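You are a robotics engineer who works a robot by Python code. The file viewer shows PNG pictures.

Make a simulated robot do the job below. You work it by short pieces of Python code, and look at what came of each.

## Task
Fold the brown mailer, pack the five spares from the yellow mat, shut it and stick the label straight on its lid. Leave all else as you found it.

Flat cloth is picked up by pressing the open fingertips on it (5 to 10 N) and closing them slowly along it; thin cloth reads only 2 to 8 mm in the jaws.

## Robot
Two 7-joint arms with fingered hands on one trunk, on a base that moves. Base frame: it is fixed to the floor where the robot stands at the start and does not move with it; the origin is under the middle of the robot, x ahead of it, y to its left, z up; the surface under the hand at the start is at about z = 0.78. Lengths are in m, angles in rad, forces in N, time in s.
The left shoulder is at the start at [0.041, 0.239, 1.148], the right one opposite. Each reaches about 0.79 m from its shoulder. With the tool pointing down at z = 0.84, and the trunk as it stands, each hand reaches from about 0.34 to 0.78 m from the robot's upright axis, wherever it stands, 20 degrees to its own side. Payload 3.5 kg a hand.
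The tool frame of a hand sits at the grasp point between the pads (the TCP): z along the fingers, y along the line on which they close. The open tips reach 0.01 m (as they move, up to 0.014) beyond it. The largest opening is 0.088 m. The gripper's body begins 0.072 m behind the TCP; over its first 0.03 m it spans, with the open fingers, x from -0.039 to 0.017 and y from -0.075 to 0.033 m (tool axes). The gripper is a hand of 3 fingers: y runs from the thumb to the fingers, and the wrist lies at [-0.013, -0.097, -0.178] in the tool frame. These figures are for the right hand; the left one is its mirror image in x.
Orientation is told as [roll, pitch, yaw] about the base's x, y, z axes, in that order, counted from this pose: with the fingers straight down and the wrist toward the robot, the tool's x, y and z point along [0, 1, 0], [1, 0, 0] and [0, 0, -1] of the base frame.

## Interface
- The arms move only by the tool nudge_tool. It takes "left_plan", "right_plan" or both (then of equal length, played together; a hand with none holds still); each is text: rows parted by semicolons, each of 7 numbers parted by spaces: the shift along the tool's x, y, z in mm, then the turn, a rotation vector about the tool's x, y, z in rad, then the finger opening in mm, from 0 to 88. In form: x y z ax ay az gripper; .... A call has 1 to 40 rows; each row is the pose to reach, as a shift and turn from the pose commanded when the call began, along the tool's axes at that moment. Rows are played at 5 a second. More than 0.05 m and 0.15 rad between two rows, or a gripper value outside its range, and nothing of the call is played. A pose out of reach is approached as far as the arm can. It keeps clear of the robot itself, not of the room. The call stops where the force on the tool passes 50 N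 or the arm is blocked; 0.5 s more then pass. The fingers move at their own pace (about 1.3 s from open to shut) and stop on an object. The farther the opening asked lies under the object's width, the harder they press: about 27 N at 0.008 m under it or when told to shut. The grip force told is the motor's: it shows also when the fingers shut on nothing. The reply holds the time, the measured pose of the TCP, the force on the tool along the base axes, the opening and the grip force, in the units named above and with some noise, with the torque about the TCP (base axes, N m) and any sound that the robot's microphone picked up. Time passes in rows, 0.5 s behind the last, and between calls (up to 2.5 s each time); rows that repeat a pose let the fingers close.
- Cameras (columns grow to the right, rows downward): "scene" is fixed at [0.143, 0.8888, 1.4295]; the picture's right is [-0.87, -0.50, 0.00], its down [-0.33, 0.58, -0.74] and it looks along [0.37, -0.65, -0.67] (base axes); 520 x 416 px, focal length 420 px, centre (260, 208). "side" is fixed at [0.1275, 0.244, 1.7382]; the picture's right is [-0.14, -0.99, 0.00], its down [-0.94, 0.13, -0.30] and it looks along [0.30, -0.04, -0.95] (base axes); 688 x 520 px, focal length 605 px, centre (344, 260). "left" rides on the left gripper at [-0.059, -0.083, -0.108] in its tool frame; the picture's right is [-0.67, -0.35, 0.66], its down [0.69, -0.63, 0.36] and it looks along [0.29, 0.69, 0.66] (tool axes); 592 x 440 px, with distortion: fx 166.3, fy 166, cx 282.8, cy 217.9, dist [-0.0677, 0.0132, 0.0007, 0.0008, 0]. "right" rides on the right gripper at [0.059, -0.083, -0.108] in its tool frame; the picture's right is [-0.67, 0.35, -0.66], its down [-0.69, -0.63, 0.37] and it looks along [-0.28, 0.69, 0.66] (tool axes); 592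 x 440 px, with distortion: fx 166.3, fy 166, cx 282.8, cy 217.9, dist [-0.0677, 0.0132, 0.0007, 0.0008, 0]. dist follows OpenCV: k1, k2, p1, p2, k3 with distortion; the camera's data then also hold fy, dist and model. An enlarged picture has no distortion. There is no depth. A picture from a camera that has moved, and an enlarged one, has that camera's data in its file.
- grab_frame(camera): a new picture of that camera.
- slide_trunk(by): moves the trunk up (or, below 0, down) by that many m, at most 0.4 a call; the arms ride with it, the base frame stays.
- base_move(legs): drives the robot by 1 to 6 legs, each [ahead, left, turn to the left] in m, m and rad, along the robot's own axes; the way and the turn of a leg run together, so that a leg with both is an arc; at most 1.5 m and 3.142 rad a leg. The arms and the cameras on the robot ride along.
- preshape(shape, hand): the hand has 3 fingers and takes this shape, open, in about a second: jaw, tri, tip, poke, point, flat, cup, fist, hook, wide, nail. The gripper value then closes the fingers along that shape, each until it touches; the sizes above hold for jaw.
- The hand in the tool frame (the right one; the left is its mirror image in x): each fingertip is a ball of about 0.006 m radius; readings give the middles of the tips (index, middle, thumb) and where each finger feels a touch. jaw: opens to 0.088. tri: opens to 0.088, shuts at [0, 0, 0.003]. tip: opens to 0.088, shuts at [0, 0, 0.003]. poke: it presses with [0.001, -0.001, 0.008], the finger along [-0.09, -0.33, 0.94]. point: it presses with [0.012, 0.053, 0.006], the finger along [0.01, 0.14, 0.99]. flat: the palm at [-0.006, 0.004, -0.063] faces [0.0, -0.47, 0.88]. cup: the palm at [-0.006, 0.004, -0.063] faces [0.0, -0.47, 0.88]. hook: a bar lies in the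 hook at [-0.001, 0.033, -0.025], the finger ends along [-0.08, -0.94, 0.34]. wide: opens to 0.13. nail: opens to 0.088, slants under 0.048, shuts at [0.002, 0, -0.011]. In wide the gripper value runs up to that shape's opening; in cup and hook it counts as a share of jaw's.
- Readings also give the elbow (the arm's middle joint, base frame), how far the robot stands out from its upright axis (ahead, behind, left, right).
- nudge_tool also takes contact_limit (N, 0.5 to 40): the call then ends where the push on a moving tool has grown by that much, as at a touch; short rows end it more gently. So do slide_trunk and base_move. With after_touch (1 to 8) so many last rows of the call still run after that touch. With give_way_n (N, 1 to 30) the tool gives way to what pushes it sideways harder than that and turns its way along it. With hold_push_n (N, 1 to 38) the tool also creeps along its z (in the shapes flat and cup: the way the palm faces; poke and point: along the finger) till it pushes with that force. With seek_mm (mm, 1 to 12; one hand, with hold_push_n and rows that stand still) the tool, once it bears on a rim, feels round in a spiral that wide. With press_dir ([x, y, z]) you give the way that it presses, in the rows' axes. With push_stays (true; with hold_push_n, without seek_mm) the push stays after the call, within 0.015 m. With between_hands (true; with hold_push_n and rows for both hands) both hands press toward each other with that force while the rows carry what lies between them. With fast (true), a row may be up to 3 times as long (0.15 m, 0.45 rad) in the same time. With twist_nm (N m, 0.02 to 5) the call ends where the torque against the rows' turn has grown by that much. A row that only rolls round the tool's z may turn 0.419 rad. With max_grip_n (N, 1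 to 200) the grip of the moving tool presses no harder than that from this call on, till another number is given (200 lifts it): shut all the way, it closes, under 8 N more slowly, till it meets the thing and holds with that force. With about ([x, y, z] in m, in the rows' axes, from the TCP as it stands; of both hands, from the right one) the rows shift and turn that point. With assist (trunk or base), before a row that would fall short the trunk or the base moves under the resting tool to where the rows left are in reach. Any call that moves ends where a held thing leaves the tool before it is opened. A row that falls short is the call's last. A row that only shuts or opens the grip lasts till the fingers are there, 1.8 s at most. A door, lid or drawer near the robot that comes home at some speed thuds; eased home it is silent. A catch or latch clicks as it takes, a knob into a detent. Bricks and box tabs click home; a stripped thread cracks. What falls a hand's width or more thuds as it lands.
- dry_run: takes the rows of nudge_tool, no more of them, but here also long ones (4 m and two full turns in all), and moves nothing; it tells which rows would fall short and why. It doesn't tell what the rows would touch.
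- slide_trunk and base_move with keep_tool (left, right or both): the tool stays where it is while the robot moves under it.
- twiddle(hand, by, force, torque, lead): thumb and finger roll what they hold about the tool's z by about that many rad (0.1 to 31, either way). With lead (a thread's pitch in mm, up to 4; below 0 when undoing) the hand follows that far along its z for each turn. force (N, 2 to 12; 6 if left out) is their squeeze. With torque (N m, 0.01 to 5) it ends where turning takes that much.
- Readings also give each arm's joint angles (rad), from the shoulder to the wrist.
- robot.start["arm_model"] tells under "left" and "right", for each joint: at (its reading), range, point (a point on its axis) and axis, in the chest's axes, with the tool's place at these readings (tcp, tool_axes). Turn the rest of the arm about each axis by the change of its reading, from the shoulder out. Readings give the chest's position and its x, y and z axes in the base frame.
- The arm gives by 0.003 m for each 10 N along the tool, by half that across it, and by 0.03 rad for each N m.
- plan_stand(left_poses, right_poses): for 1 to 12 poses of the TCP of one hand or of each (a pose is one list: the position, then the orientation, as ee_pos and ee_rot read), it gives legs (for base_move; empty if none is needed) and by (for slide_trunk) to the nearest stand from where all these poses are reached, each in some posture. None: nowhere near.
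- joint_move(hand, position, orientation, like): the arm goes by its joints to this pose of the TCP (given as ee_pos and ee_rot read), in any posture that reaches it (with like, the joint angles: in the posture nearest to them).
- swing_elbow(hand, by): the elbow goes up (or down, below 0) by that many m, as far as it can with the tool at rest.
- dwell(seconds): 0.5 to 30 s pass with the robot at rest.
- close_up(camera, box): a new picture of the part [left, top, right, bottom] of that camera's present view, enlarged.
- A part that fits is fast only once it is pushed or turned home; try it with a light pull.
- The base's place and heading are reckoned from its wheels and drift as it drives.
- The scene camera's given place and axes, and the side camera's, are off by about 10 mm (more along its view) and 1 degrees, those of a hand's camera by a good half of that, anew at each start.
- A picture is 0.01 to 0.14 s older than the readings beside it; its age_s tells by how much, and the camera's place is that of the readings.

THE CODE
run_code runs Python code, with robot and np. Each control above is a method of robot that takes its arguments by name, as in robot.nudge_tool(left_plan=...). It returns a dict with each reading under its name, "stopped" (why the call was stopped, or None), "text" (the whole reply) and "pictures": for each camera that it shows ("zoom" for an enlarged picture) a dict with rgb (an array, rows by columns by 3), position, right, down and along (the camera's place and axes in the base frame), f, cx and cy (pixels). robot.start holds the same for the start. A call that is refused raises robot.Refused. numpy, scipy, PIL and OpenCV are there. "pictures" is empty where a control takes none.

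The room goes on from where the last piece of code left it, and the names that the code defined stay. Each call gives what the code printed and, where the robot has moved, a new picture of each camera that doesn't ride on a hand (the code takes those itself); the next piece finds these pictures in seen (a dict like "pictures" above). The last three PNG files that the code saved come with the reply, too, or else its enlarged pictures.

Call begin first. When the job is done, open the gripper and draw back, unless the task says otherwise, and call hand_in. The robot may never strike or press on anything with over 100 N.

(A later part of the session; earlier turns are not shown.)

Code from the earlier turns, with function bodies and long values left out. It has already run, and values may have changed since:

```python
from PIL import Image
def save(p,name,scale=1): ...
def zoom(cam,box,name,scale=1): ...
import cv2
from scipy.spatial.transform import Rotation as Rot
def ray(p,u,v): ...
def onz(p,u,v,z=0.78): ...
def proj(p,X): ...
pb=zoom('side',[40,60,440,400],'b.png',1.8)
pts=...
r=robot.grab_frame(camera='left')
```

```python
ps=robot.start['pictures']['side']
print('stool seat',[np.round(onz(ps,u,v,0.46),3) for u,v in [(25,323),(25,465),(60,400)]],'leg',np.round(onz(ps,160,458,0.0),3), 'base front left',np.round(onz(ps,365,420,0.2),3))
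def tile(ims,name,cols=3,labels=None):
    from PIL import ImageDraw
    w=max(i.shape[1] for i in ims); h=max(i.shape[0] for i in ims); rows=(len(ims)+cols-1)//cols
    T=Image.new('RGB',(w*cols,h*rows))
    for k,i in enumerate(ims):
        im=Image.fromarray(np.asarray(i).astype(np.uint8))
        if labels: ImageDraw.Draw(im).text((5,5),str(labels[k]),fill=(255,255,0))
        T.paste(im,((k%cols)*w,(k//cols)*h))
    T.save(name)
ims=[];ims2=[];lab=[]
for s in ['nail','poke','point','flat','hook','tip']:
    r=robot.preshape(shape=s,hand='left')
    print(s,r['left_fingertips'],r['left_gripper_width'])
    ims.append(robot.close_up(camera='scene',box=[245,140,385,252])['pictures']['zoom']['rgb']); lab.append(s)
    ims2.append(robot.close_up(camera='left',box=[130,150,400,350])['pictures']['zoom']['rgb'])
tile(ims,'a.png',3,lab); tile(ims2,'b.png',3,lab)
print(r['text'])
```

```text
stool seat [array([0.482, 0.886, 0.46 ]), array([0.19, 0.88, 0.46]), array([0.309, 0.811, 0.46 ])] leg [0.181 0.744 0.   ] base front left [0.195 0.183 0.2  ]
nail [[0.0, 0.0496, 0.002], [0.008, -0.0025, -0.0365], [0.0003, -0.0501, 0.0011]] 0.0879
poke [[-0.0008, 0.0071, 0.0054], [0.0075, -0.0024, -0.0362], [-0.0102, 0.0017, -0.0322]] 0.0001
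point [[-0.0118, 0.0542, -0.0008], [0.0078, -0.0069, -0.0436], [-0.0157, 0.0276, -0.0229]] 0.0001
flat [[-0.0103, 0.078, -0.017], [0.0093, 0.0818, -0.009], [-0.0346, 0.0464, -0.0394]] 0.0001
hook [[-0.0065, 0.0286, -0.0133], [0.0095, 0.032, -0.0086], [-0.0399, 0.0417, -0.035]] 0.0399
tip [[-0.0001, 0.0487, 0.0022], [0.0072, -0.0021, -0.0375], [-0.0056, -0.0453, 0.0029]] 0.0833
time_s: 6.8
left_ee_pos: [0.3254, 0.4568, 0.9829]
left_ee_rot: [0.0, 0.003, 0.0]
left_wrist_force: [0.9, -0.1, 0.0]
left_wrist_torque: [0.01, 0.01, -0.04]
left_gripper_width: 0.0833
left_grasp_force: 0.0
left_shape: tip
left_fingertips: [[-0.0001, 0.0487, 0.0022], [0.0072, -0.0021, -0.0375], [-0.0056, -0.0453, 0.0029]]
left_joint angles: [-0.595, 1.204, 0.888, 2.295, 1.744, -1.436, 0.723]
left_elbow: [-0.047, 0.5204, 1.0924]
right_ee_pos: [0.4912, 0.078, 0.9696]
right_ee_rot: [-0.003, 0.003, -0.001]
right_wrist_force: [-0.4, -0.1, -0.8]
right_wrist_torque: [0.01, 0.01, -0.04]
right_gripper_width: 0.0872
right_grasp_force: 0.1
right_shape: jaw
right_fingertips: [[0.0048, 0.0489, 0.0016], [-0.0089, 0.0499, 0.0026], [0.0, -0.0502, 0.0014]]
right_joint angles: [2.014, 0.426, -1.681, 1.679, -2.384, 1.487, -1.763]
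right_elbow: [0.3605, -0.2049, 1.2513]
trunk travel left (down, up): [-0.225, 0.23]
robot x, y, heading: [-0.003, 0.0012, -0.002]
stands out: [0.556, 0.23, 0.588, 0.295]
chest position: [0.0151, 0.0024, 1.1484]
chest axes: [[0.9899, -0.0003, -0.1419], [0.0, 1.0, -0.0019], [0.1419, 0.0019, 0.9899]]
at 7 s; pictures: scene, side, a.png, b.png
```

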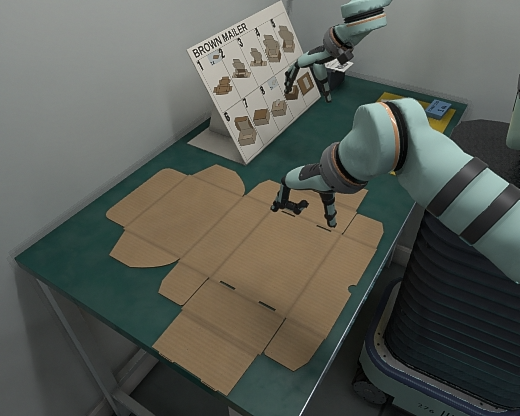

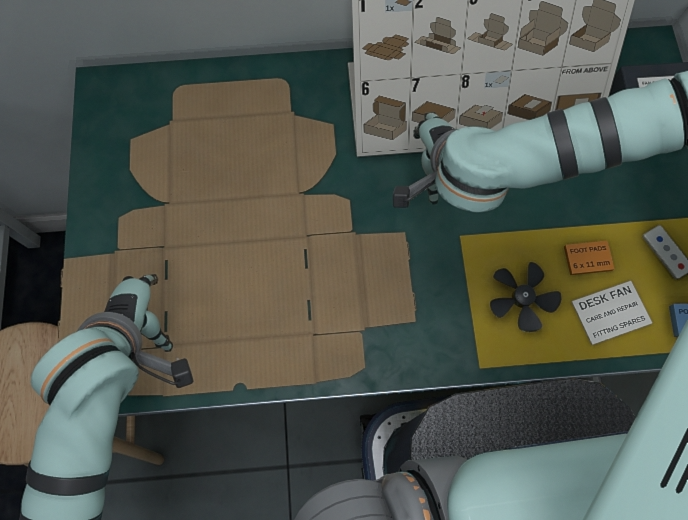

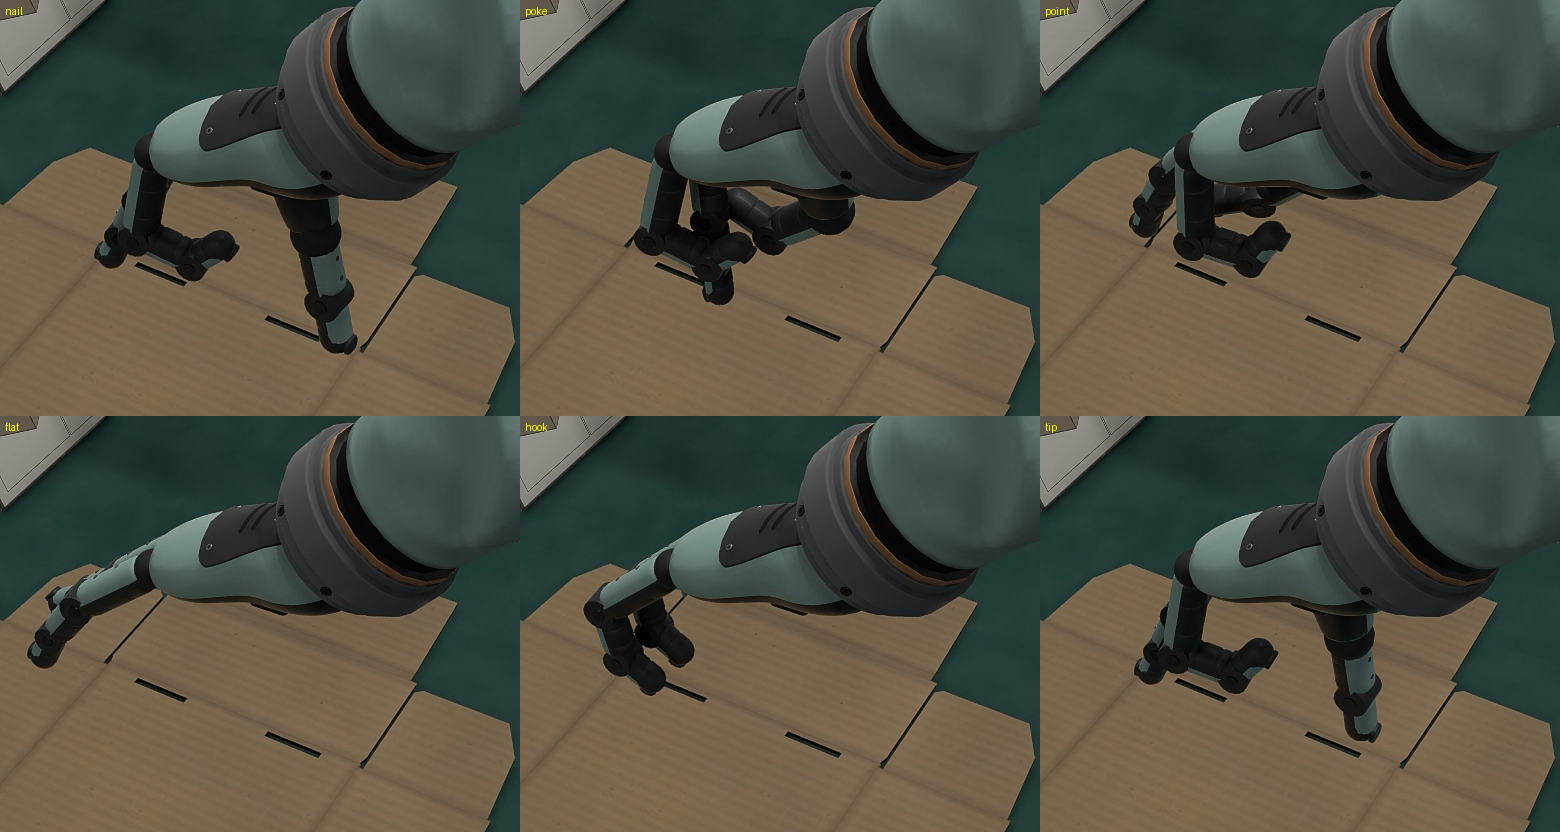

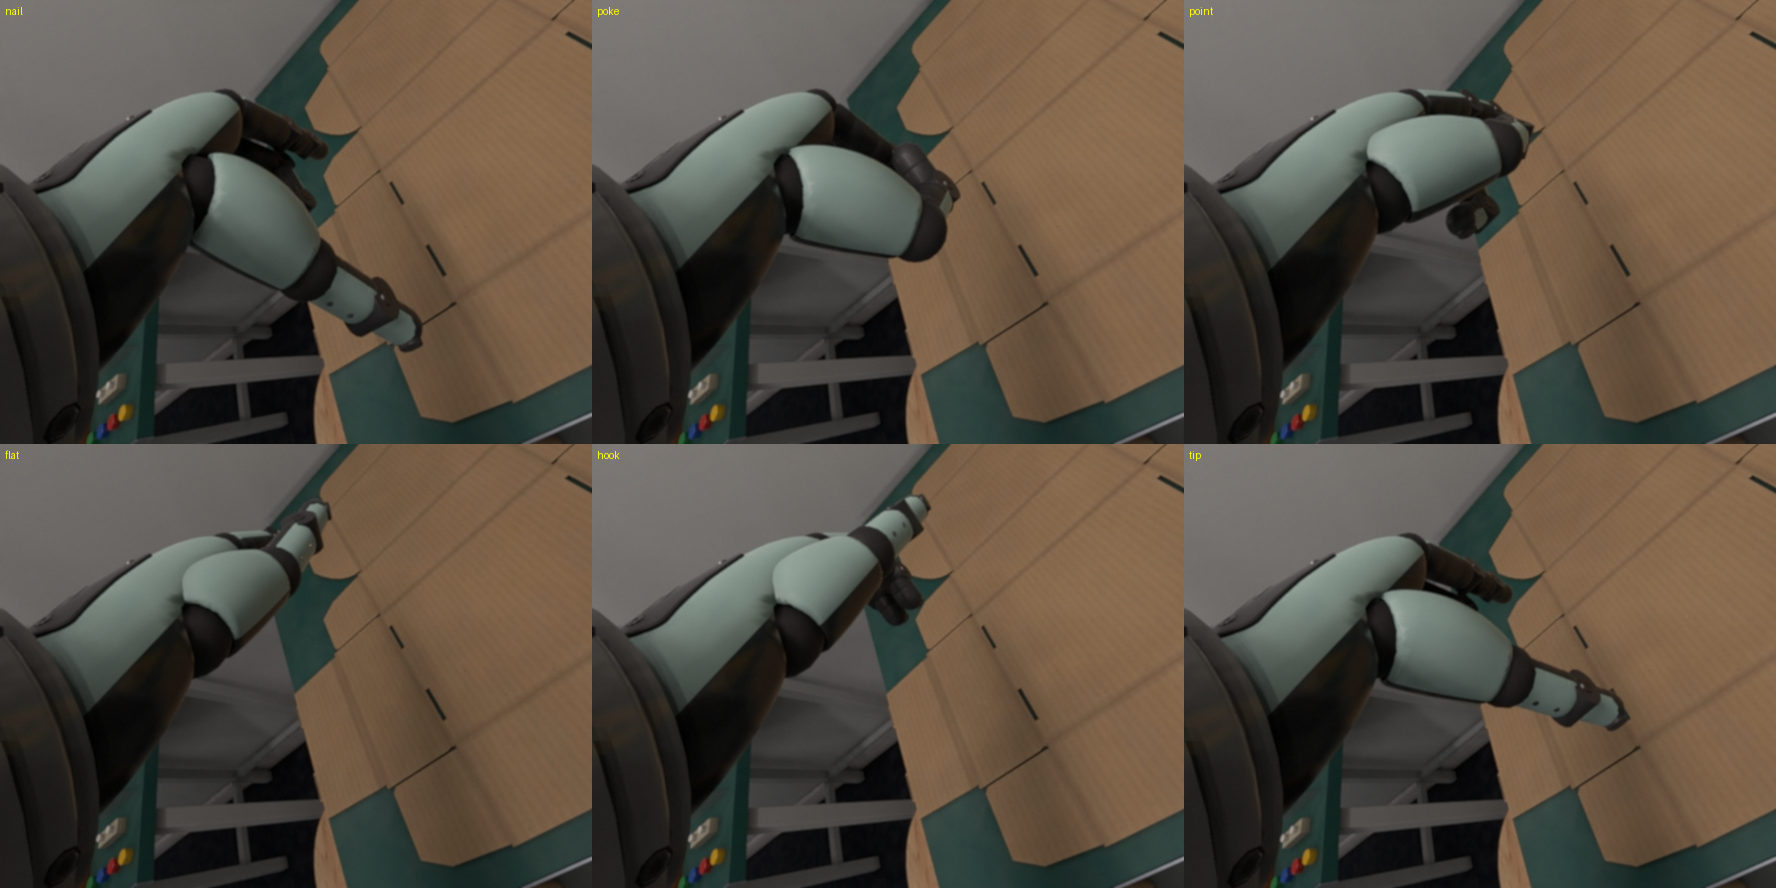

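```python
R0=np.array([[0,1,0],[1,0,0],[0,0,-1.]]).T
def rpy2R(rpy): return Rot.from_euler('xyz',rpy).as_matrix()@R0
def R2rpy(R): return Rot.from_matrix(R@R0.T).as_euler('xyz')
A=lambda *a: np.array(a,float)
def unit(v): v=np.array(v,float); return v/np.linalg.norm(v)
def rot(axis,deg): return Rot.from_rotvec(unit(axis)*np.radians(deg)).as_matrix()
S={'last':r,'cmd':{},'grip':{'left':83,'right':88}}
def upd(r):
    if 'left_ee_pos' in r: S['last']=r
    return r
def meas(h): r=S['last']; return np.array(r[h+'_ee_pos'],float),rpy2R(r[h+'_ee_rot'])
def sync(h=None):
    for k in ([h] if h else ['left','right']): S['cmd'][k]=meas(k)
sync()
def tips(h):
    p,R=meas(h); return np.array([p+R@np.array(t) for t in S['last'][h+'_fingertips']])
def brief(r=None,hs=('left','right')):
    r=r or S['last']
    for h in hs:
        ex={k[len(h)+1:]:v for k,v in r.items() if k.startswith(h+'_') and ('touch' in k or 'feel' in k or 'mean' in k)}
        print(h[0].upper(),np.round(r[h+'_ee_pos'],4),'rpy',np.round(np.degrees(r[h+'_ee_rot']),1),'F',r[h+'_wrist_force'],'w',r[h+'_gripper_width'],'g',r[h+'_grasp_force'],ex or '')
    extra(r)
KNOWN=('time_s','left_','right_','trunk travel','robot x','stands out','chest ')
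def extra(r):
    ls=[l for l in r['text'].split('\n') if l.strip() and not l.startswith(KNOWN)]
    if ls: print('  >>',' | '.join(ls))
def rows_for(h,poses):
    p0,Rc=S['cmd'][h]; out=[]
    for p,R,g in poses:
        d=Rc.T@(np.array(p)-p0)*1000; w=Rot.from_matrix(Rc.T@R).as_rotvec()
        out.append('%.2f %.2f %.2f %.4f %.4f %.4f %.1f'%(*d,*w,g))
    return '; '.join(out)
def interp(a,b,n):
    w=Rot.from_matrix(a[1].T@b[1]).as_rotvec()
    return [(a[0]+(b[0]-a[0])*k/n,a[1]@Rot.from_rotvec(w*k/n).as_matrix(),b[2]) for k in range(1,n+1)]
def nsteps(a,b,step,astep):
    return max(1,int(np.ceil(max(np.linalg.norm(b[0]-a[0])/step,np.linalg.norm(Rot.from_matrix(a[1].T@b[1]).as_rotvec())/astep)-1e-6)))
def play(L=None,Rr=None,quiet=False,**kw):
    plans={k:v for k,v in (('left',L),('right',Rr)) if v is not None}
    n=max(len(v) for v in plans.values())
    for k in plans: plans[k]=list(plans[k])+[plans[k][-1]]*(n-len(plans[k]))
    for i in range(0,n,40):
        a={k+'_plan':rows_for(k,v[i:i+40]) for k,v in plans.items()}
        r=upd(robot.nudge_tool(**a,**kw))
        for k,v in plans.items():
            e=v[i:i+40][-1]; S['grip'][k]=e[2]
            if r['stopped'] or 'hold_push_n' in kw or 'give_way_n' in kw: sync(k)
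            else:
                S['cmd'][k]=(np.array(e[0],float),e[1])
                err=np.linalg.norm(meas(k)[0]-e[0])
                if err>0.004: print('  !!',k,'off by',np.round(meas(k)[0]-e[0],4))
        if r['stopped']: print('  STOP:',r['stopped']); break
    if not quiet: brief(r,tuple(plans))
    return r
def cur(h): return (S['cmd'][h][0].copy(),S['cmd'][h][1].copy(),S['grip'][h])
def path(h,wps,step=0.025,astep=0.1):
    a=cur(h); out=[]
    for w in wps:
        b=(np.array(w[0],float) if w[0] is not None else a[0], w[1] if len(w)>1 and w[1] is not None else a[1], w[2] if len(w)>2 and w[2] is not None else a[2])
        out+=interp(a,b,nsteps(a,b,step,astep)); a=b
    return out
def go(h,*wps,step=0.025,astep=0.1,**kw):
    P=path(h,wps,step,astep)
    return play(**{'L' if h=='left' else 'Rr':P},**kw)
def grip(h,g,**kw): return go(h,(None,None,g),**kw)
def shape(h,s):
    r=upd(robot.preshape(shape=s,hand=h)); S['grip'][h]={'wide':130}.get(s,88); return r
def dry(h,*wps):
    P=path(h,wps,0.2,0.6); r=robot.dry_run(**{h+'_plan':rows_for(h,P)}); print(r['text']); return r
shape('left','nail'); ims=[];lab=[]
for g in [60,48,30,15,0]:
    r=grip('left',g,quiet=True); print(g,r['left_fingertips'],r['left_gripper_width'])
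    ims.append(robot.close_up(camera='scene',box=[258,175,348,247])['pictures']['zoom']['rgb']); lab.append(g)
shape('left','jaw'); r=grip('left',3); print(r['left_fingertips'])
ims.append(robot.close_up(camera='scene',box=[258,175,348,247])['pictures']['zoom']['rgb']); lab.append('jaw3')
tile(ims,'a.png',3,lab)
```

```text
60 [[0.0001, 0.0365, -0.0038], [0.0074, -0.0031, -0.0386], [0.0002, -0.0371, -0.0046]] 0.0601
48 [[0.0004, 0.0293, -0.0105], [0.0074, -0.0031, -0.0386], [-0.0006, -0.0314, -0.0107]] 0.0479
30 [[-0.0009, 0.0211, -0.0111], [0.0081, -0.0029, -0.0403], [-0.0007, -0.0216, -0.0112]] 0.0299
15 [[-0.0028, 0.0107, -0.0105], [0.0072, -0.0022, -0.0399], [-0.0018, -0.0137, -0.0133]] 0.0152
0 [[-0.003, 0.0026, -0.0102], [0.0072, -0.0022, -0.0399], [-0.0024, -0.0055, -0.0119]] 0.0002
L [0.3236 0.4569 0.9854] rpy [0.  0.2 0. ] F [0.8, 0.3, 0.1] w 0.0024 g 0.0 {'mean force': [0.06, 0.23, -0.15]}
  >> left joints allow a turn about the tool's z of: [1.571, -1.396]
[[-0.0053, 0.007, 0.0027], [0.009, 0.0066, 0.0027], [-0.0002, -0.0082, 0.0036]]
at 20 s; pictures: scene, side, a.png
```

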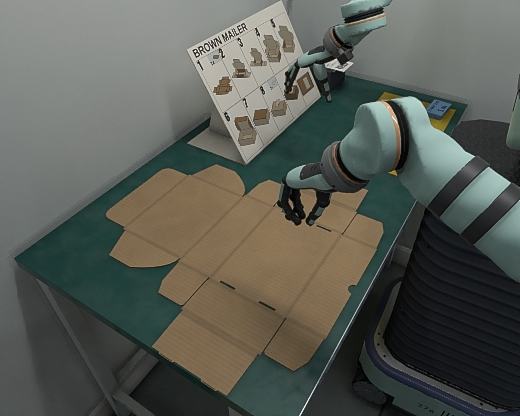

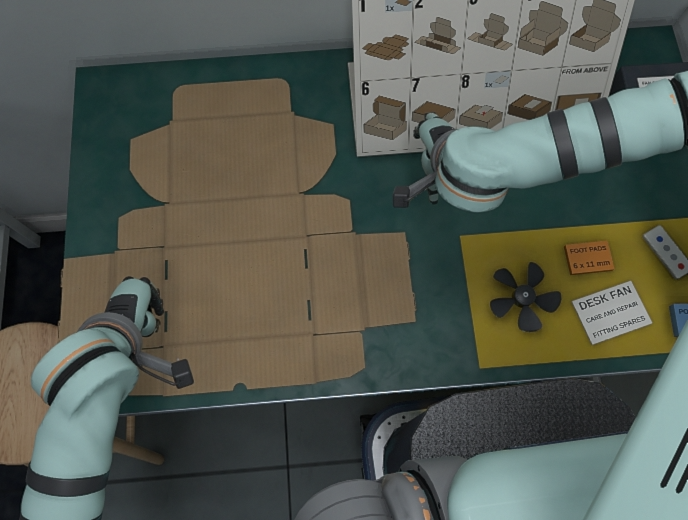

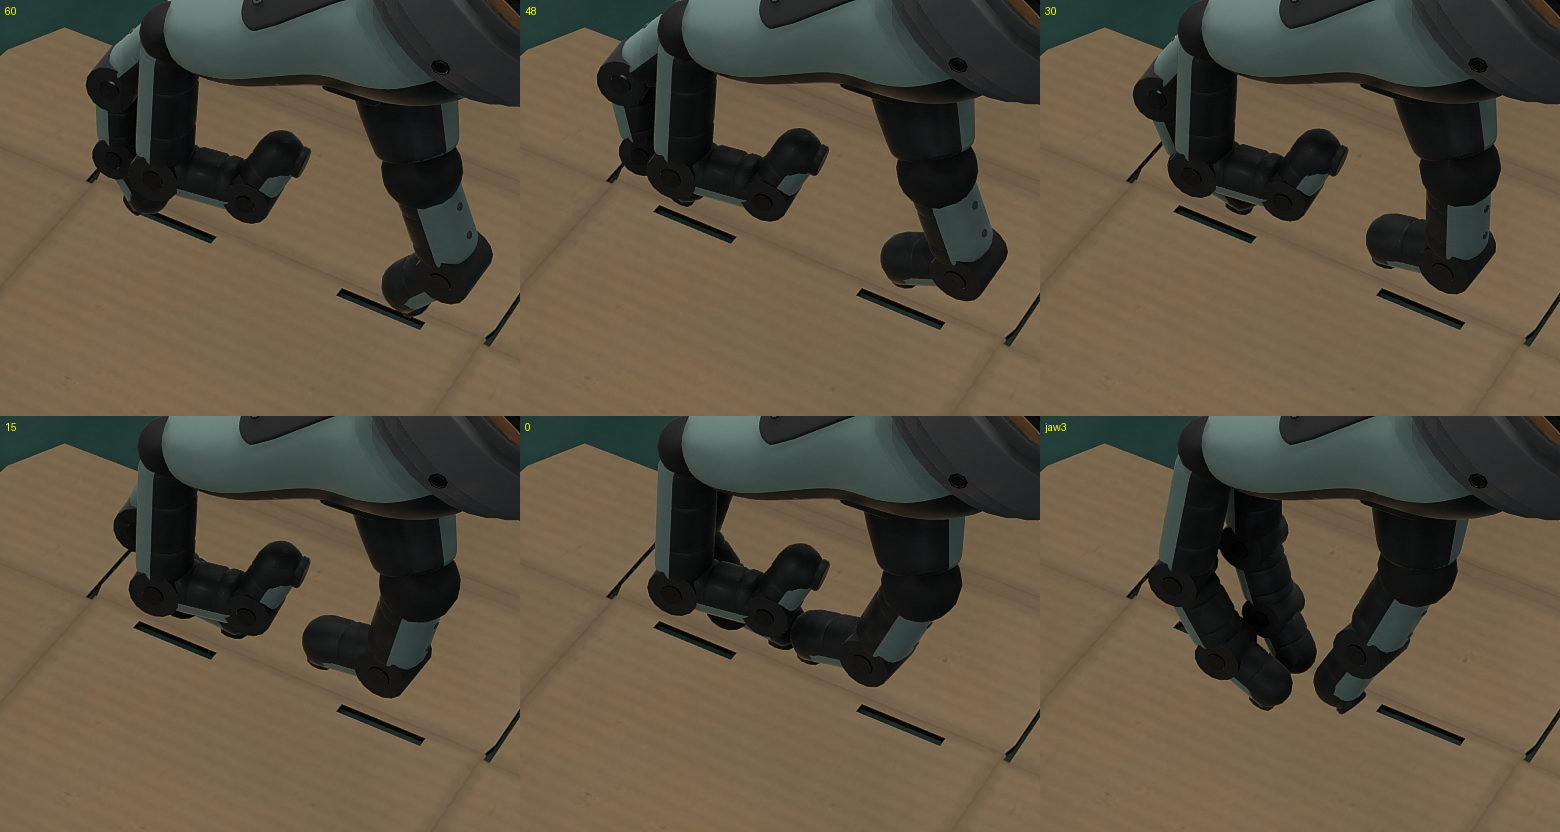

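```python
sync()
for i in range(2): r=go('left',(None,None,3))
dry('left',(A(0.20,0.55,1.05),rpy2R([0,-0.3,1.5])))
```

```text
L [0.3236 0.4569 0.9855] rpy [0.  0.2 0. ] F [-0.6, -0.1, 0.1] w 0.0025 g 0.0 {'mean force': [-0.11, 0.06, -0.01]}
  >> left joints allow a turn about the tool's z of: [1.571, -1.396]
L [0.3236 0.4569 0.9854] rpy [0.  0.2 0. ] F [-0.5, -0.2, 0.7] w 0.0025 g 0.0 {'mean force': [-0.16, -0.18, 0.09]}
  >> left joints allow a turn about the tool's z of: [1.571, -1.396]
left hand would fall short: row 2, 3 (row 2: joint 4 at its end (1 is at the shoulder); short by 0.046 m and 0.419 rad; the last pose is in reach with the trunk moved by -0.1 m; with assist the robot looks for a place from which the rows are in reach)
left fingertips at the last pose, as now bent (base frame): [[0.205, 0.557, 1.048], [0.191, 0.559, 1.048], [0.199, 0.543, 1.043]]
at 20 s; pictures: scene, side
```

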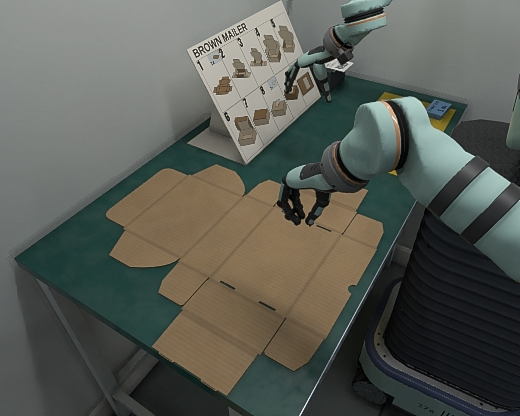

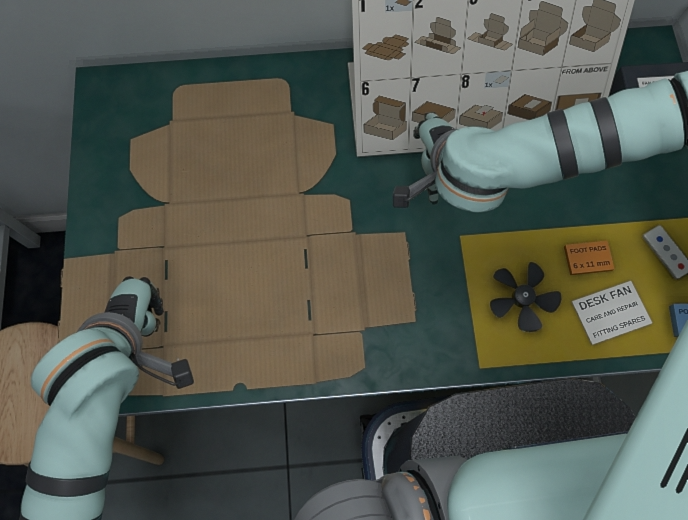

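```python
from scipy.optimize import least_squares
AM=robot.start['arm_model']
def rodr(a,t):
    K=np.array([[0,-a[2],a[1]],[a[2],0,-a[0]],[-a[1],a[0],0]]); return np.eye(3)+np.sin(t)*K+(1-np.cos(t))*K@K
MM={h:dict(at=np.array(m['at']),rg=np.array(m['range']),pt=np.array(m['point']),ax=np.array([unit(a) for a in m['axis']]),tcp=np.array(m['tcp']),R=Rot.from_matrix(np.array(m['tool_axes']).T).as_matrix()) for h,m in AM.items()}
def chest(): r=S['last']; return np.array(r['chest position'],float),Rot.from_matrix(np.array(r['chest axes']).T).as_matrix()
def fk(h,q,ch=None):
    m=MM[h]; t,R=ch or chest(); P=[];AX=[]
    for i in range(7):
        P.append(R@m['pt'][i]+t); AX.append(R@m['ax'][i])
        Ri=rodr(m['ax'][i],q[i]-m['at'][i]); t=t+R@(m['pt'][i]-Ri@m['pt'][i]); R=R@Ri
    return R@m['tcp']+t,R@m['R'],np.array(P),np.array(AX)
def qnow(h): return np.array(S['last'][h+'_joint angles'],float)
def ik(h,p,R,q0,ch=None,it=80,margin=0.05):
    m=MM[h]; q=np.array(q0,float); lo=m['rg'][:,0]+margin; hi=m['rg'][:,1]-margin; ch=ch or chest()
    for k in range(it):
        pp,RR,P,AX=fk(h,q,ch)
        e=np.r_[p-pp,0.3*Rot.from_matrix(R@RR.T).as_rotvec()]
        if np.linalg.norm(e)<2e-4: break
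        J=np.r_[np.cross(AX,pp-P).T,0.3*AX.T]
        w=np.ones(7)
        for _ in range(3):
            Jw=J*w; dq=w*(Jw.T@np.linalg.solve(Jw@Jw.T+2e-4*np.eye(6),e))
            bad=((q<=lo+1e-6)&(dq<0))|((q>=hi-1e-6)&(dq>0))
            if not bad.any(): break
            w[bad]=0
        s=np.abs(dq).max(); dq*=min(1,0.3/max(s,1e-9)); q=np.clip(q+dq,lo,hi)
    return q,np.linalg.norm(e)
def sols(h,p,R,n=30,ch=None,seed=0):
    m=MM[h]; rs=np.random.RandomState(seed); out=[]
    for i in range(n):
        q,e=ik(h,p,R,m['rg'][:,0]+rs.rand(7)*(m['rg'][:,1]-m['rg'][:,0]),ch)
        if e<1e-3: out.append((np.minimum(q-m['rg'][:,0],m['rg'][:,1]-q).min(),q,fk(h,q,ch)[2][3]))
    return sorted(out,key=lambda x:-x[0])
for h in ['left','right']:
    p,R,P,AX=fk(h,qnow(h)); print(h,p-meas(h)[0],np.round(P,3).tolist(), np.round((P-p)@R,3)[-3:].tolist())
for mg,q,el in sols('left',A(0.52,0.05,0.82),rpy2R([0,0,-0.6]),40)[:25]: print(round(mg,2),np.round(q,2),np.round(el,2))
```

```text
left [-0.00168371 -0.00214679  0.00175732] [[0.052, 0.173, 1.144], [0.042, 0.24, 1.149], [0.007, 0.321, 1.13], [-0.047, 0.523, 1.092], [0.046, 0.524, 1.115], [0.225, 0.468, 1.165], [0.258, 0.468, 1.121]] [[0.069, -0.276, -0.128], [0.013, -0.097, -0.178], [0.013, -0.064, -0.134]]
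right [-0.00176441 -0.00205727  0.00264625] [[0.052, -0.173, 1.144], [0.074, -0.232, 1.168], [0.16, -0.231, 1.197], [0.363, -0.203, 1.253], [0.391, -0.116, 1.225], [0.393, 0.063, 1.15], [0.426, 0.063, 1.106]] [[-0.192, -0.099, -0.253], [-0.013, -0.097, -0.178], [-0.013, -0.064, -0.134]]
0.8 [ 0.76  0.45 -0.65  1.72  0.99 -1.49  0.75] [0.26 0.33 0.93]
0.79 [ 0.9   0.6  -0.87  1.73  1.04 -1.34  0.89] [0.29 0.35 0.98]
0.78 [ 1.06  0.71 -1.1   1.73  1.05 -1.18  1.01] [0.31 0.37 1.02]
0.78 [ 1.21  0.76 -1.31  1.74  1.05 -1.04  1.12] [0.33 0.37 1.06]
0.58 [ 0.62  0.18 -0.36  1.71  0.87 -1.68  0.53] [0.22 0.26 0.89]
0.37 [ 0.56 -0.03 -0.18  1.71  0.76 -1.77  0.35] [0.2  0.21 0.88]
0.28 [ 1.92  0.59 -2.28  1.73  0.58 -0.45  2.01] [0.37 0.27 1.23]
0.25 [ 1.34  0.79 -1.48  1.74 -2.61  0.94 -2.43] [0.34 0.36 1.09]
0.24 [ 0.55 -0.16 -0.06  1.7   0.67 -1.8   0.22] [0.19 0.17 0.88]
0.17 [ 1.13  0.74 -1.2   1.73 -2.7   1.12 -2.69] [0.32 0.37 1.04]
0.13 [ 0.55 -0.27  0.04  1.7   0.59 -1.81  0.11] [0.18 0.15 0.89]
0.13 [ 1.06  0.71 -1.1   1.73 -2.74  1.18 -2.78] [0.31 0.37 1.02]
0.1 [ 1.02  0.69 -1.05  1.73 -2.76  1.22 -2.83] [0.31 0.37 1.01]
0.07 [ 0.55 -0.33  0.1   1.7   2.55  1.8   2.06] [0.18 0.13 0.89]
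0.07 [ 0.55 -0.34  0.11  1.7   2.55  1.8   2.06] [0.18 0.13 0.89]
0.06 [ 1.93  0.59 -2.29  1.72 -2.8   0.44 -1.33] [0.37 0.27 1.23]
0.05 [ 0.55 -0.35  0.12  1.7   0.52 -1.8   0.03] [0.18 0.13 0.89]
0.05 [ 0.57 -0.02 -0.18  1.71  2.81  1.76  2.41] [0.2  0.21 0.88]
0.05 [ 0.95  0.64 -0.95  1.73 -2.81  1.28 -2.93] [0.3  0.36 0.99]
0.05 [ 1.94  0.58 -2.3   1.72 -2.81  0.44 -1.3 ] [0.37 0.27 1.23]
0.05 [ 0.95  0.64 -0.95  1.73 -2.81  1.28 -2.93] [0.3  0.36 0.99]
at 20 s; pictures: none, as the robot has not moved
```

```python
W=[(A(0.36,0.58,1.0),rpy2R([0,0,0.5])),(A(0.22,0.74,1.0),rpy2R([0,0,1.2])),(A(0.02,0.78,1.0),rpy2R([0,0,1.9]))]
r=dry('left',*W)
if 'short' not in r['text']:
    r=go('left',*W,step=0.03,astep=0.12)
    save(robot.grab_frame(camera='left')['pictures']['left'],'a.png',1.5)
```

```text
every row is in reach
left fingertips at the last pose, as now bent (base frame): [[0.023, 0.788, 0.995], [0.009, 0.785, 0.995], [0.023, 0.772, 0.995]]
L [0.0201 0.78   0.9981] rpy [ -0.5   0.3 108.7] F [-0.1, -0.1, -0.7] w 0.0025 g 0.0 
  >> left joints allow a turn about the tool's z of: [2.094, -1.047]
at 25 s; pictures: scene, side, a.png
```

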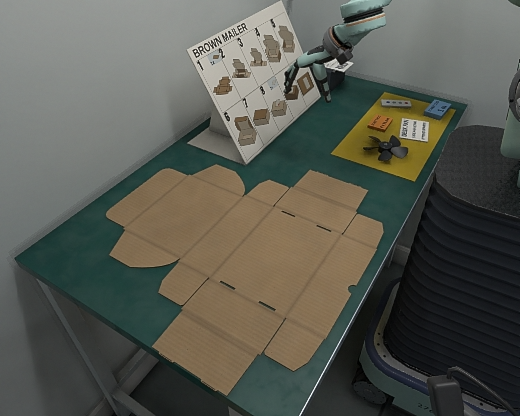

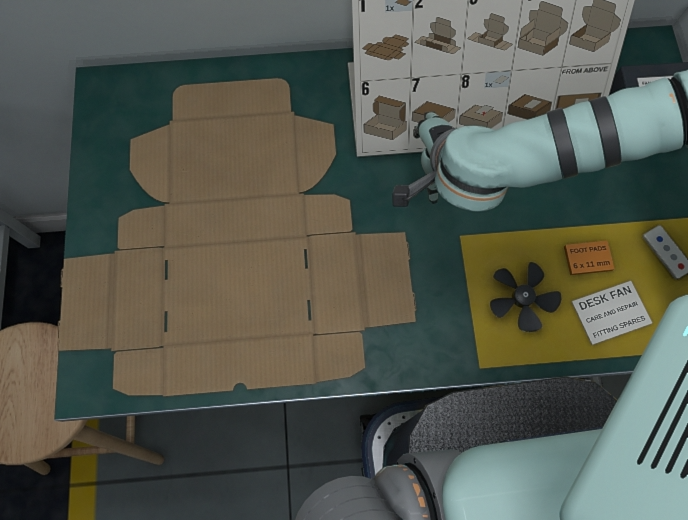

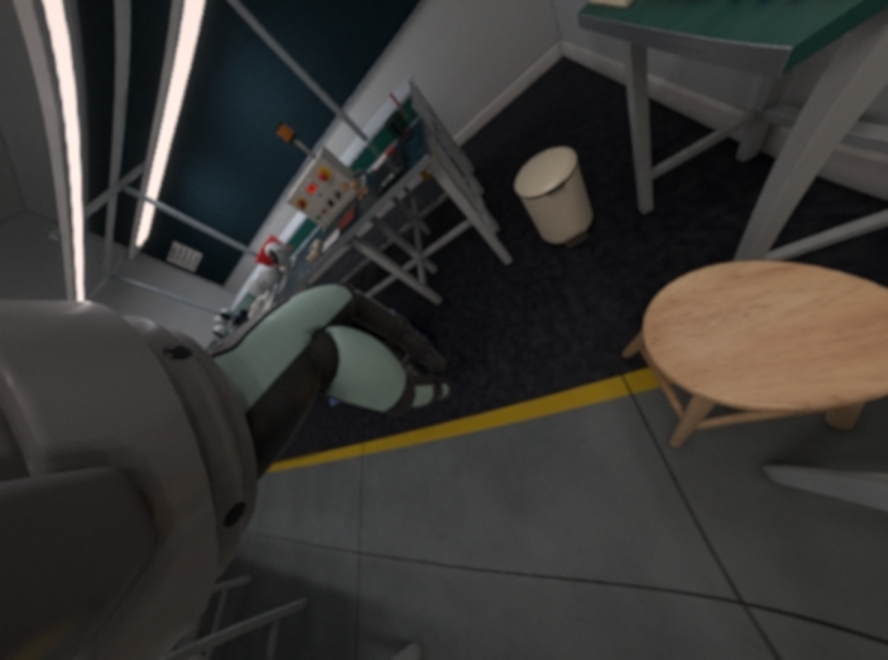

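```python
def cu(cam,box): return robot.close_up(camera=cam,box=[float(b) for b in box])['pictures']['zoom']
REF={'side':robot.grab_frame(camera='side')['pictures']['side'],'scene':robot.grab_frame(camera='scene')['pictures']['scene']}
REF['sideT']=[cu('side',[x,y,x+172,y+130]) for x in (40,160,280) for y in (60,170,280)]
REF['sceneT']=[cu('scene',[x,y,x+130,y+104]) for x in (95,185,275) for y in (150,230,305)]
REF['mat_side']=cu('side',[450,200,688,380]); REF['mat_scene']=cu('scene',[320,80,475,204]); REF['label_scene']=cu('scene',[305,35,375,91])
def ortho(pics,O,ex,ey,w,h,res):
    # image right = ex, image down = ey
    U,V=np.meshgrid(np.arange(w)+0.0,np.arange(h)+0.0)
    X=O+res*(U.reshape(-1,1)*ex+V.reshape(-1,1)*ey)
    acc=np.zeros((h,w,3)); ws=np.zeros((h,w))
    for p in pics:
        uv=proj(p,X).reshape(h,w,2).astype(np.float32)-0.5; H,W_=p['rgb'].shape[:2]
        wt=np.clip(np.minimum(np.minimum(uv[...,0],W_-1-uv[...,0]),np.minimum(uv[...,1],H-1-uv[...,1])),0,40)
        acc+=cv2.remap(p['rgb'].astype(np.float32),uv[...,0],uv[...,1],cv2.INTER_LINEAR)*wt[...,None]; ws+=wt
    return (acc/np.maximum(ws,1e-6)[...,None]).clip(0,255).astype(np.uint8)
th=np.radians(-3.2); eu=A(np.cos(th),np.sin(th),0); ev=A(-np.sin(th),np.cos(th),0); C=A(0.4015,0.3827,0.782)
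im=ortho(REF['sideT'],C+0.42*eu+0.30*ev,-ev,-eu,1200,1200,0.0005)
im=np.clip(im*1.5,0,255).astype(np.uint8).copy()
for k in range(0,1201,40):
    cv2.line(im,(k,0),(k,8),(255,255,0),1); cv2.line(im,(0,k),(8,k),(255,255,0),1)
    cv2.putText(im,str(300-k//2),(k-12,22),0,0.35,(255,255,0)); cv2.putText(im,str(420-k//2),(10,k+4),0,0.35,(255,255,0))
Image.fromarray(im).save('a.png')
tile([REF['mat_scene']['rgb'],REF['label_scene']['rgb']],'b.png',2)
```

```text
at 25 s; pictures: a.png, b.png
```

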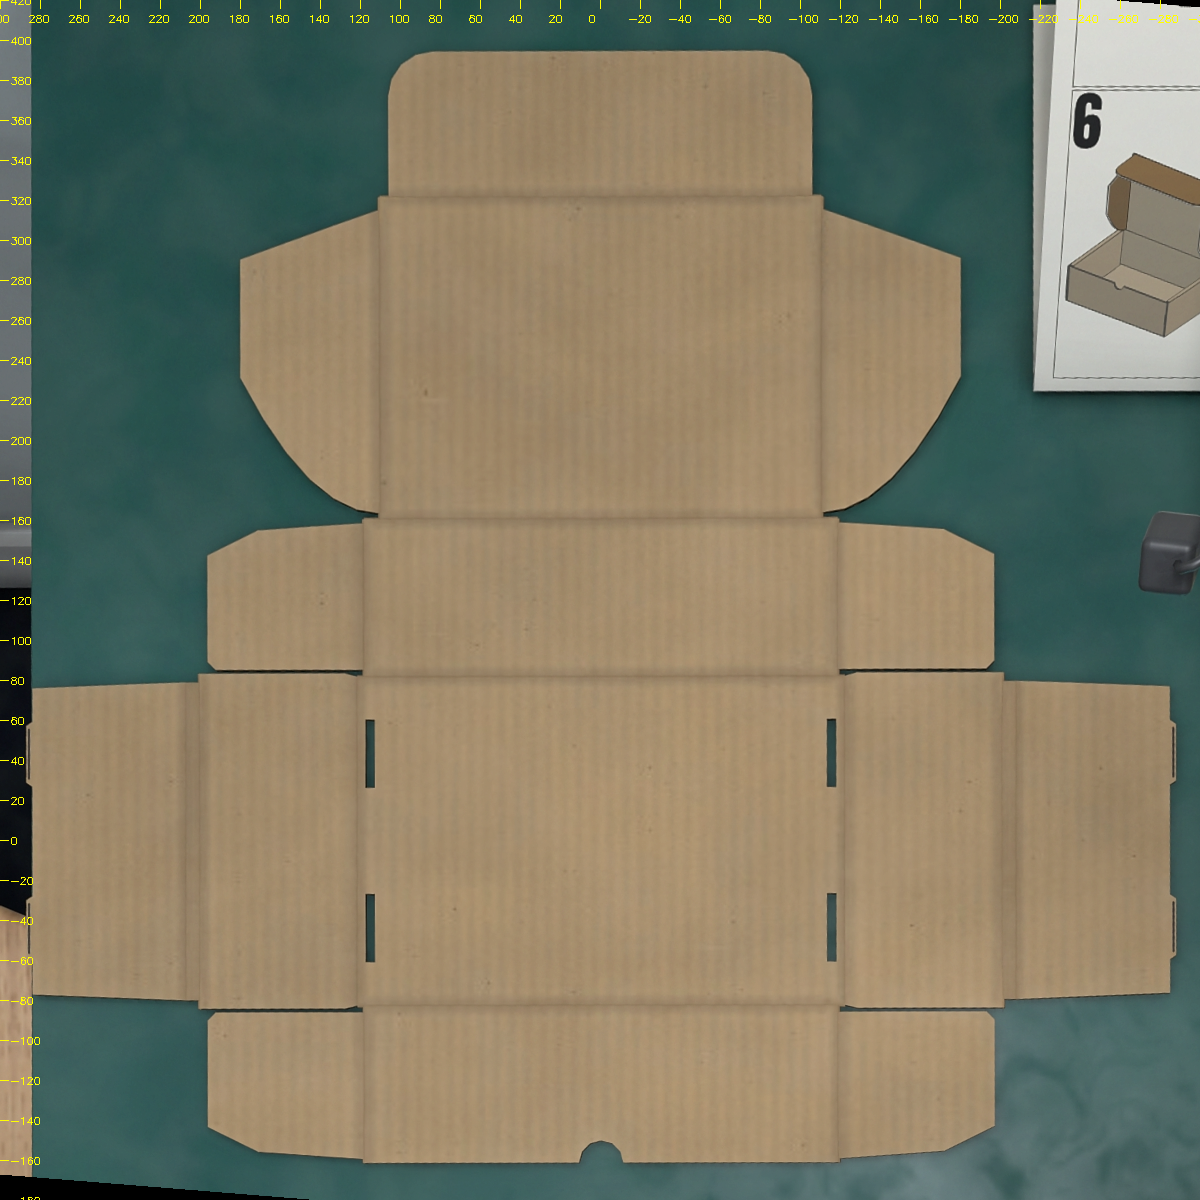

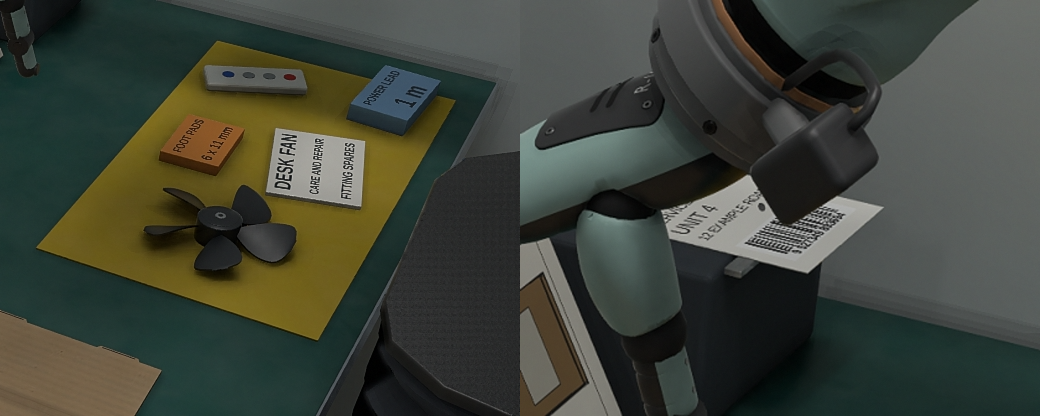

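```python
W=[(A(0.22,0.74,1.0),rpy2R([0,0,1.2])),(A(0.40,0.52,1.0),rpy2R([0,0,0.3])),(A(0.45,0.25,1.0),rpy2R([0,0,-0.4]))]
r=go('left',*W,step=0.035,astep=0.13)
r=upd(robot.base_move(legs=[[-0.13,0,0],[0,0.41,-0.054]])); sync(); brief(r); print(r['robot x, y, heading'],r['chest position'],r['chest axes'],r['trunk travel left (down, up)'])
```

```text
L [0.4489 0.2495 0.9998] rpy [  0.   -0.1 -23. ] F [-0.5, 0.3, -1.0] w 0.0025 g 0.1 
  >> left joints allow a turn about the tool's z of: [1.571, -1.222]
L [0.3413 0.6412 0.9986] rpy [ -0.2  -0.1 -25.8] F [-0.4, 0.0, 0.4] w 0.0025 g 0.0 
R [0.3759 0.4674 0.9699] rpy [-0.2  0.2 -2.7] F [0.3, 0.1, 0.0] w 0.0873 g 0.2 
[-0.1173, 0.412, -0.049] [-0.0974, 0.4165, 1.1325] [[0.9856, -0.0474, -0.1622], [0.0471, 0.9989, -0.0055], [0.1623, -0.0022, 0.9867]] [-0.209, 0.245]
at 34 s; pictures: scene, side
```

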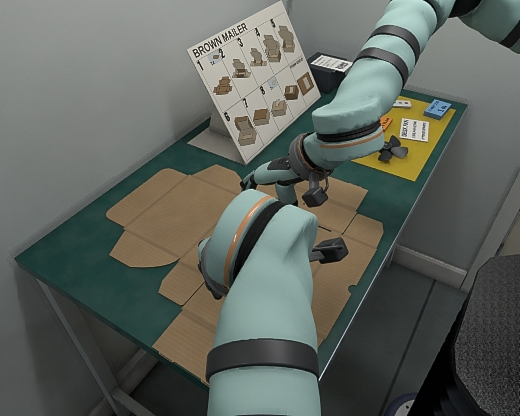

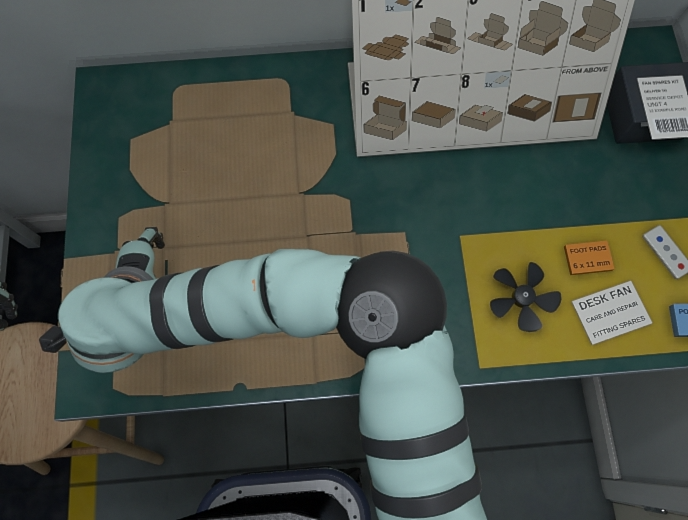

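```python
a=cu('side',[455,62,610,150]); b=cu('side',[590,55,688,150]); c=cu('scene',[295,35,375,99])
REF['label_side']=b; REF['label_scene']=c
tile([a['rgb'],b['rgb'],c['rgb']],'a.png',3)
p=A(0.36,0.17,0.98); R=rpy2R([0,0,0.4])
ss=sols('right',p,R,30)
for mg,q,el in ss[:5]: print(round(mg,2),np.round(q,2),np.round(el,2))
```

```text
0.39 [ 0.92  1.26 -0.54  2.13  1.63 -1.49  0.99] [ 0.09 -0.09  1.09]
0.37 [ 2.17  1.46 -2.12  2.14 -2.01  0.68 -2.49] [ 0.09 -0.06  1.28]
0.23 [ 1.33  1.47 -1.09  2.15 -2.16  1.12 -2.77] [ 0.08 -0.09  1.18]
0.17 [-0.89  2.39  0.95  2.    1.66 -0.62  0.86] [ 0.07 -0.04  1.28]
0.16 [-0.86  2.4   0.91  2.    1.67 -0.6   0.85] [ 0.07 -0.04  1.28]
at 34 s; pictures: none, as the robot has not moved
```

View /workdir/runs/start0/a.png

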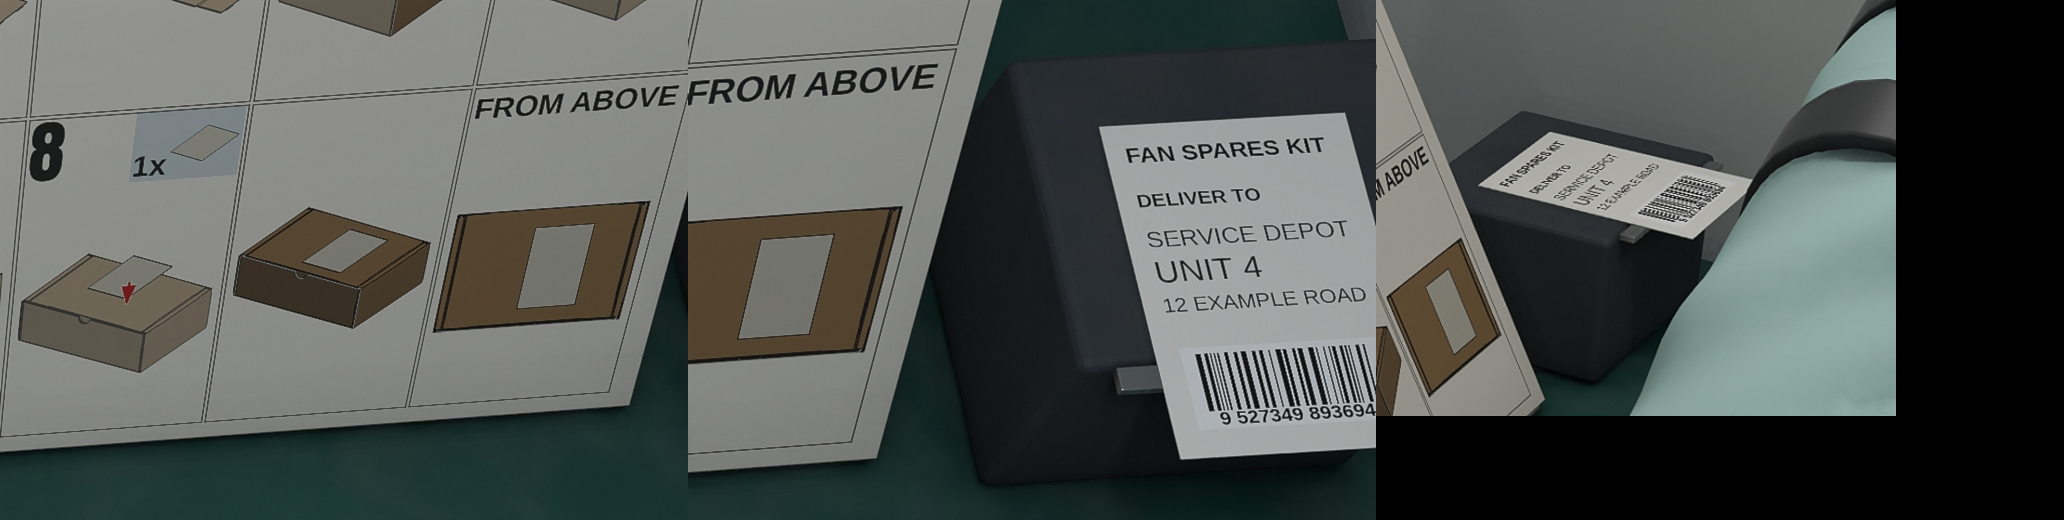

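```python
r=upd(robot.joint_move(hand='right',position=[0.36,0.17,0.98],orientation=[0,0,0.4],like=[0.7,1.0,-0.35,2.13,1.55,-1.6,0.8])); sync(); brief(r); print(qnow('right'),r['right_elbow'],qnow('left'),r['left_elbow'])
```

```text
L [0.3408 0.6397 1.0007] rpy [ -0.1  -0.1 -25.8] F [-0.7, -0.1, 0.4] w 0.0025 g 0.1 
R [0.3605 0.1687 0.9816] rpy [ 0.1 -0.1 22.8] F [0.0, 0.2, 0.1] w 0.0875 g 0.0 
[ 0.843  1.14  -0.387  2.131  1.644 -1.669  1.021] [0.0965, -0.0802, 1.0564] [ 0.794  1.45  -0.386  2.274  1.721 -1.454  1.044] [0.0882, 0.9214, 1.1225]
at 38 s; pictures: scene, side
```

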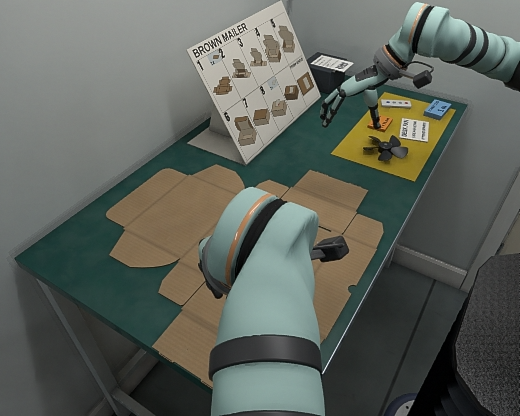

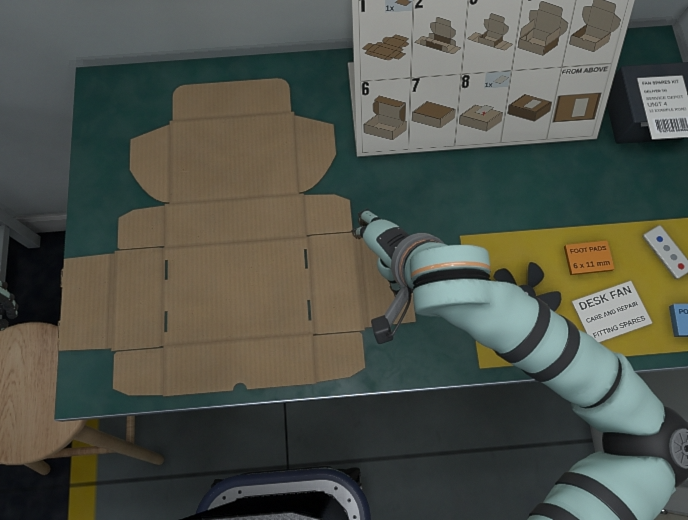

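```python
def ori(yaw,pitch=0,roll=0): return rpy2R(np.radians([roll,pitch,yaw]))
def tipoff(h,i=0): return np.array(S['last'][h+'_fingertips'][i],float)
def at(h,P,R,off=None,g=None):
    off=tipoff(h) if off is None else np.array(off,float)
    return (np.array(P,float)-R@off,R,g)
go('left',(A(0.20,0.86,0.92),ori(10)),quiet=True)
shape('right','point'); sync()
CAL=[]
def calshot(h,i=0):
    r=upd(robot.dwell(seconds=0.5)); P=tips(h)[i]; d={'P':P}
    for cam,half in (('side',(57.33,43.33)),('scene',(43.33,34.67))):
        u,v=proj(REF[cam],P)[0]; d[cam]=cu(cam,[u-half[0],v-half[1],u+half[0],v+half[1]])
    CAL.append(d); print('cal',len(CAL)-1,np.round(P,4),r.get(h+'_mean force'))
R=ori(55,-15); off=tipoff('right'); print(off)
go('right',at('right',A(0.54,0.10,0.81),R,off),quiet=True)
r=go('right',at('right',A(0.54,0.10,0.775),R,off),step=0.002,contact_limit=2.5)
calshot('right'); print(r['text'])
```

```text
[0.0129 0.0525 0.0011]
  !! right off by [-0.0005  0.003   0.0298]
R [0.5208 0.0538 0.7923] rpy [  0.  -14.6  55.1] F [0.5, -0.1, 0.8] w 0.0 g 0.1 
  >> right hand out of reach, approached as far as the arm can: row 3 (row 3: the arm is stretched; short by 0.003 m and 0.0 rad) | right joints allow a turn about the tool's z of: [0.0, 0.0]
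cal 0 [0.5394 0.0998 0.803 ] [0.02, 0.0, -0.16]
time_s: 47.0
left_ee_pos: [0.2014, 0.8611, 0.9204]
left_ee_rot: [-0.001, -0.001, 0.173]
left_wrist_force: [0.4, -0.2, 0.3]
left_wrist_torque: [0.02, -0.05, 0.02]
left_gripper_width: 0.0025
left_grasp_force: 0.0
left_shape: jaw
left_fingertips: [[-0.0053, 0.007, 0.0027], [0.0096, 0.0085, 0.0025], [-0.0002, -0.0082, 0.0036]]
left_joint angles: [-0.656, 1.037, 0.812, 2.403, 1.47, -1.419, 0.911]
left_elbow: [-0.1769, 0.9158, 1.0497]
right_ee_pos: [0.5208, 0.0538, 0.7923]
right_ee_rot: [0.0, -0.255, 0.962]
right_wrist_force: [0.5, -0.1, 0.8]
right_wrist_torque: [0.02, 0.01, 0.01]
right_gripper_width: 0.0
right_grasp_force: 0.1
right_shape: point
right_fingertips: [[0.011, 0.0496, 0.0019], [-0.0077, -0.0066, -0.048], [0.015, 0.0262, -0.0232]]
right_joint angles: [1.157, 0.616, -0.14, 0.218, 1.967, -1.473, -1.201]
right_elbow: [0.2011, 0.0485, 1.0324]
right hand out of reach, approached as far as the arm can: row 3 (row 3: the arm is stretched; short by 0.003 m and 0.0 rad)
right joints allow a turn about the tool's z of: [0.0, 0.0]
trunk travel left (down, up): [-0.209, 0.245]
robot x, y, heading: [-0.1173, 0.412, -0.049]
stands out: [0.681, 0.247, 0.567, 0.507]
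chest position: [-0.0978, 0.4112, 1.1309]
chest axes: [[0.9859, -0.0466, -0.1606], [0.0471, 0.9989, -0.0005], [0.1605, -0.0071, 0.987]]
at 48 s; pictures: scene, side, 092_zoom.png, 093_zoom.png
```

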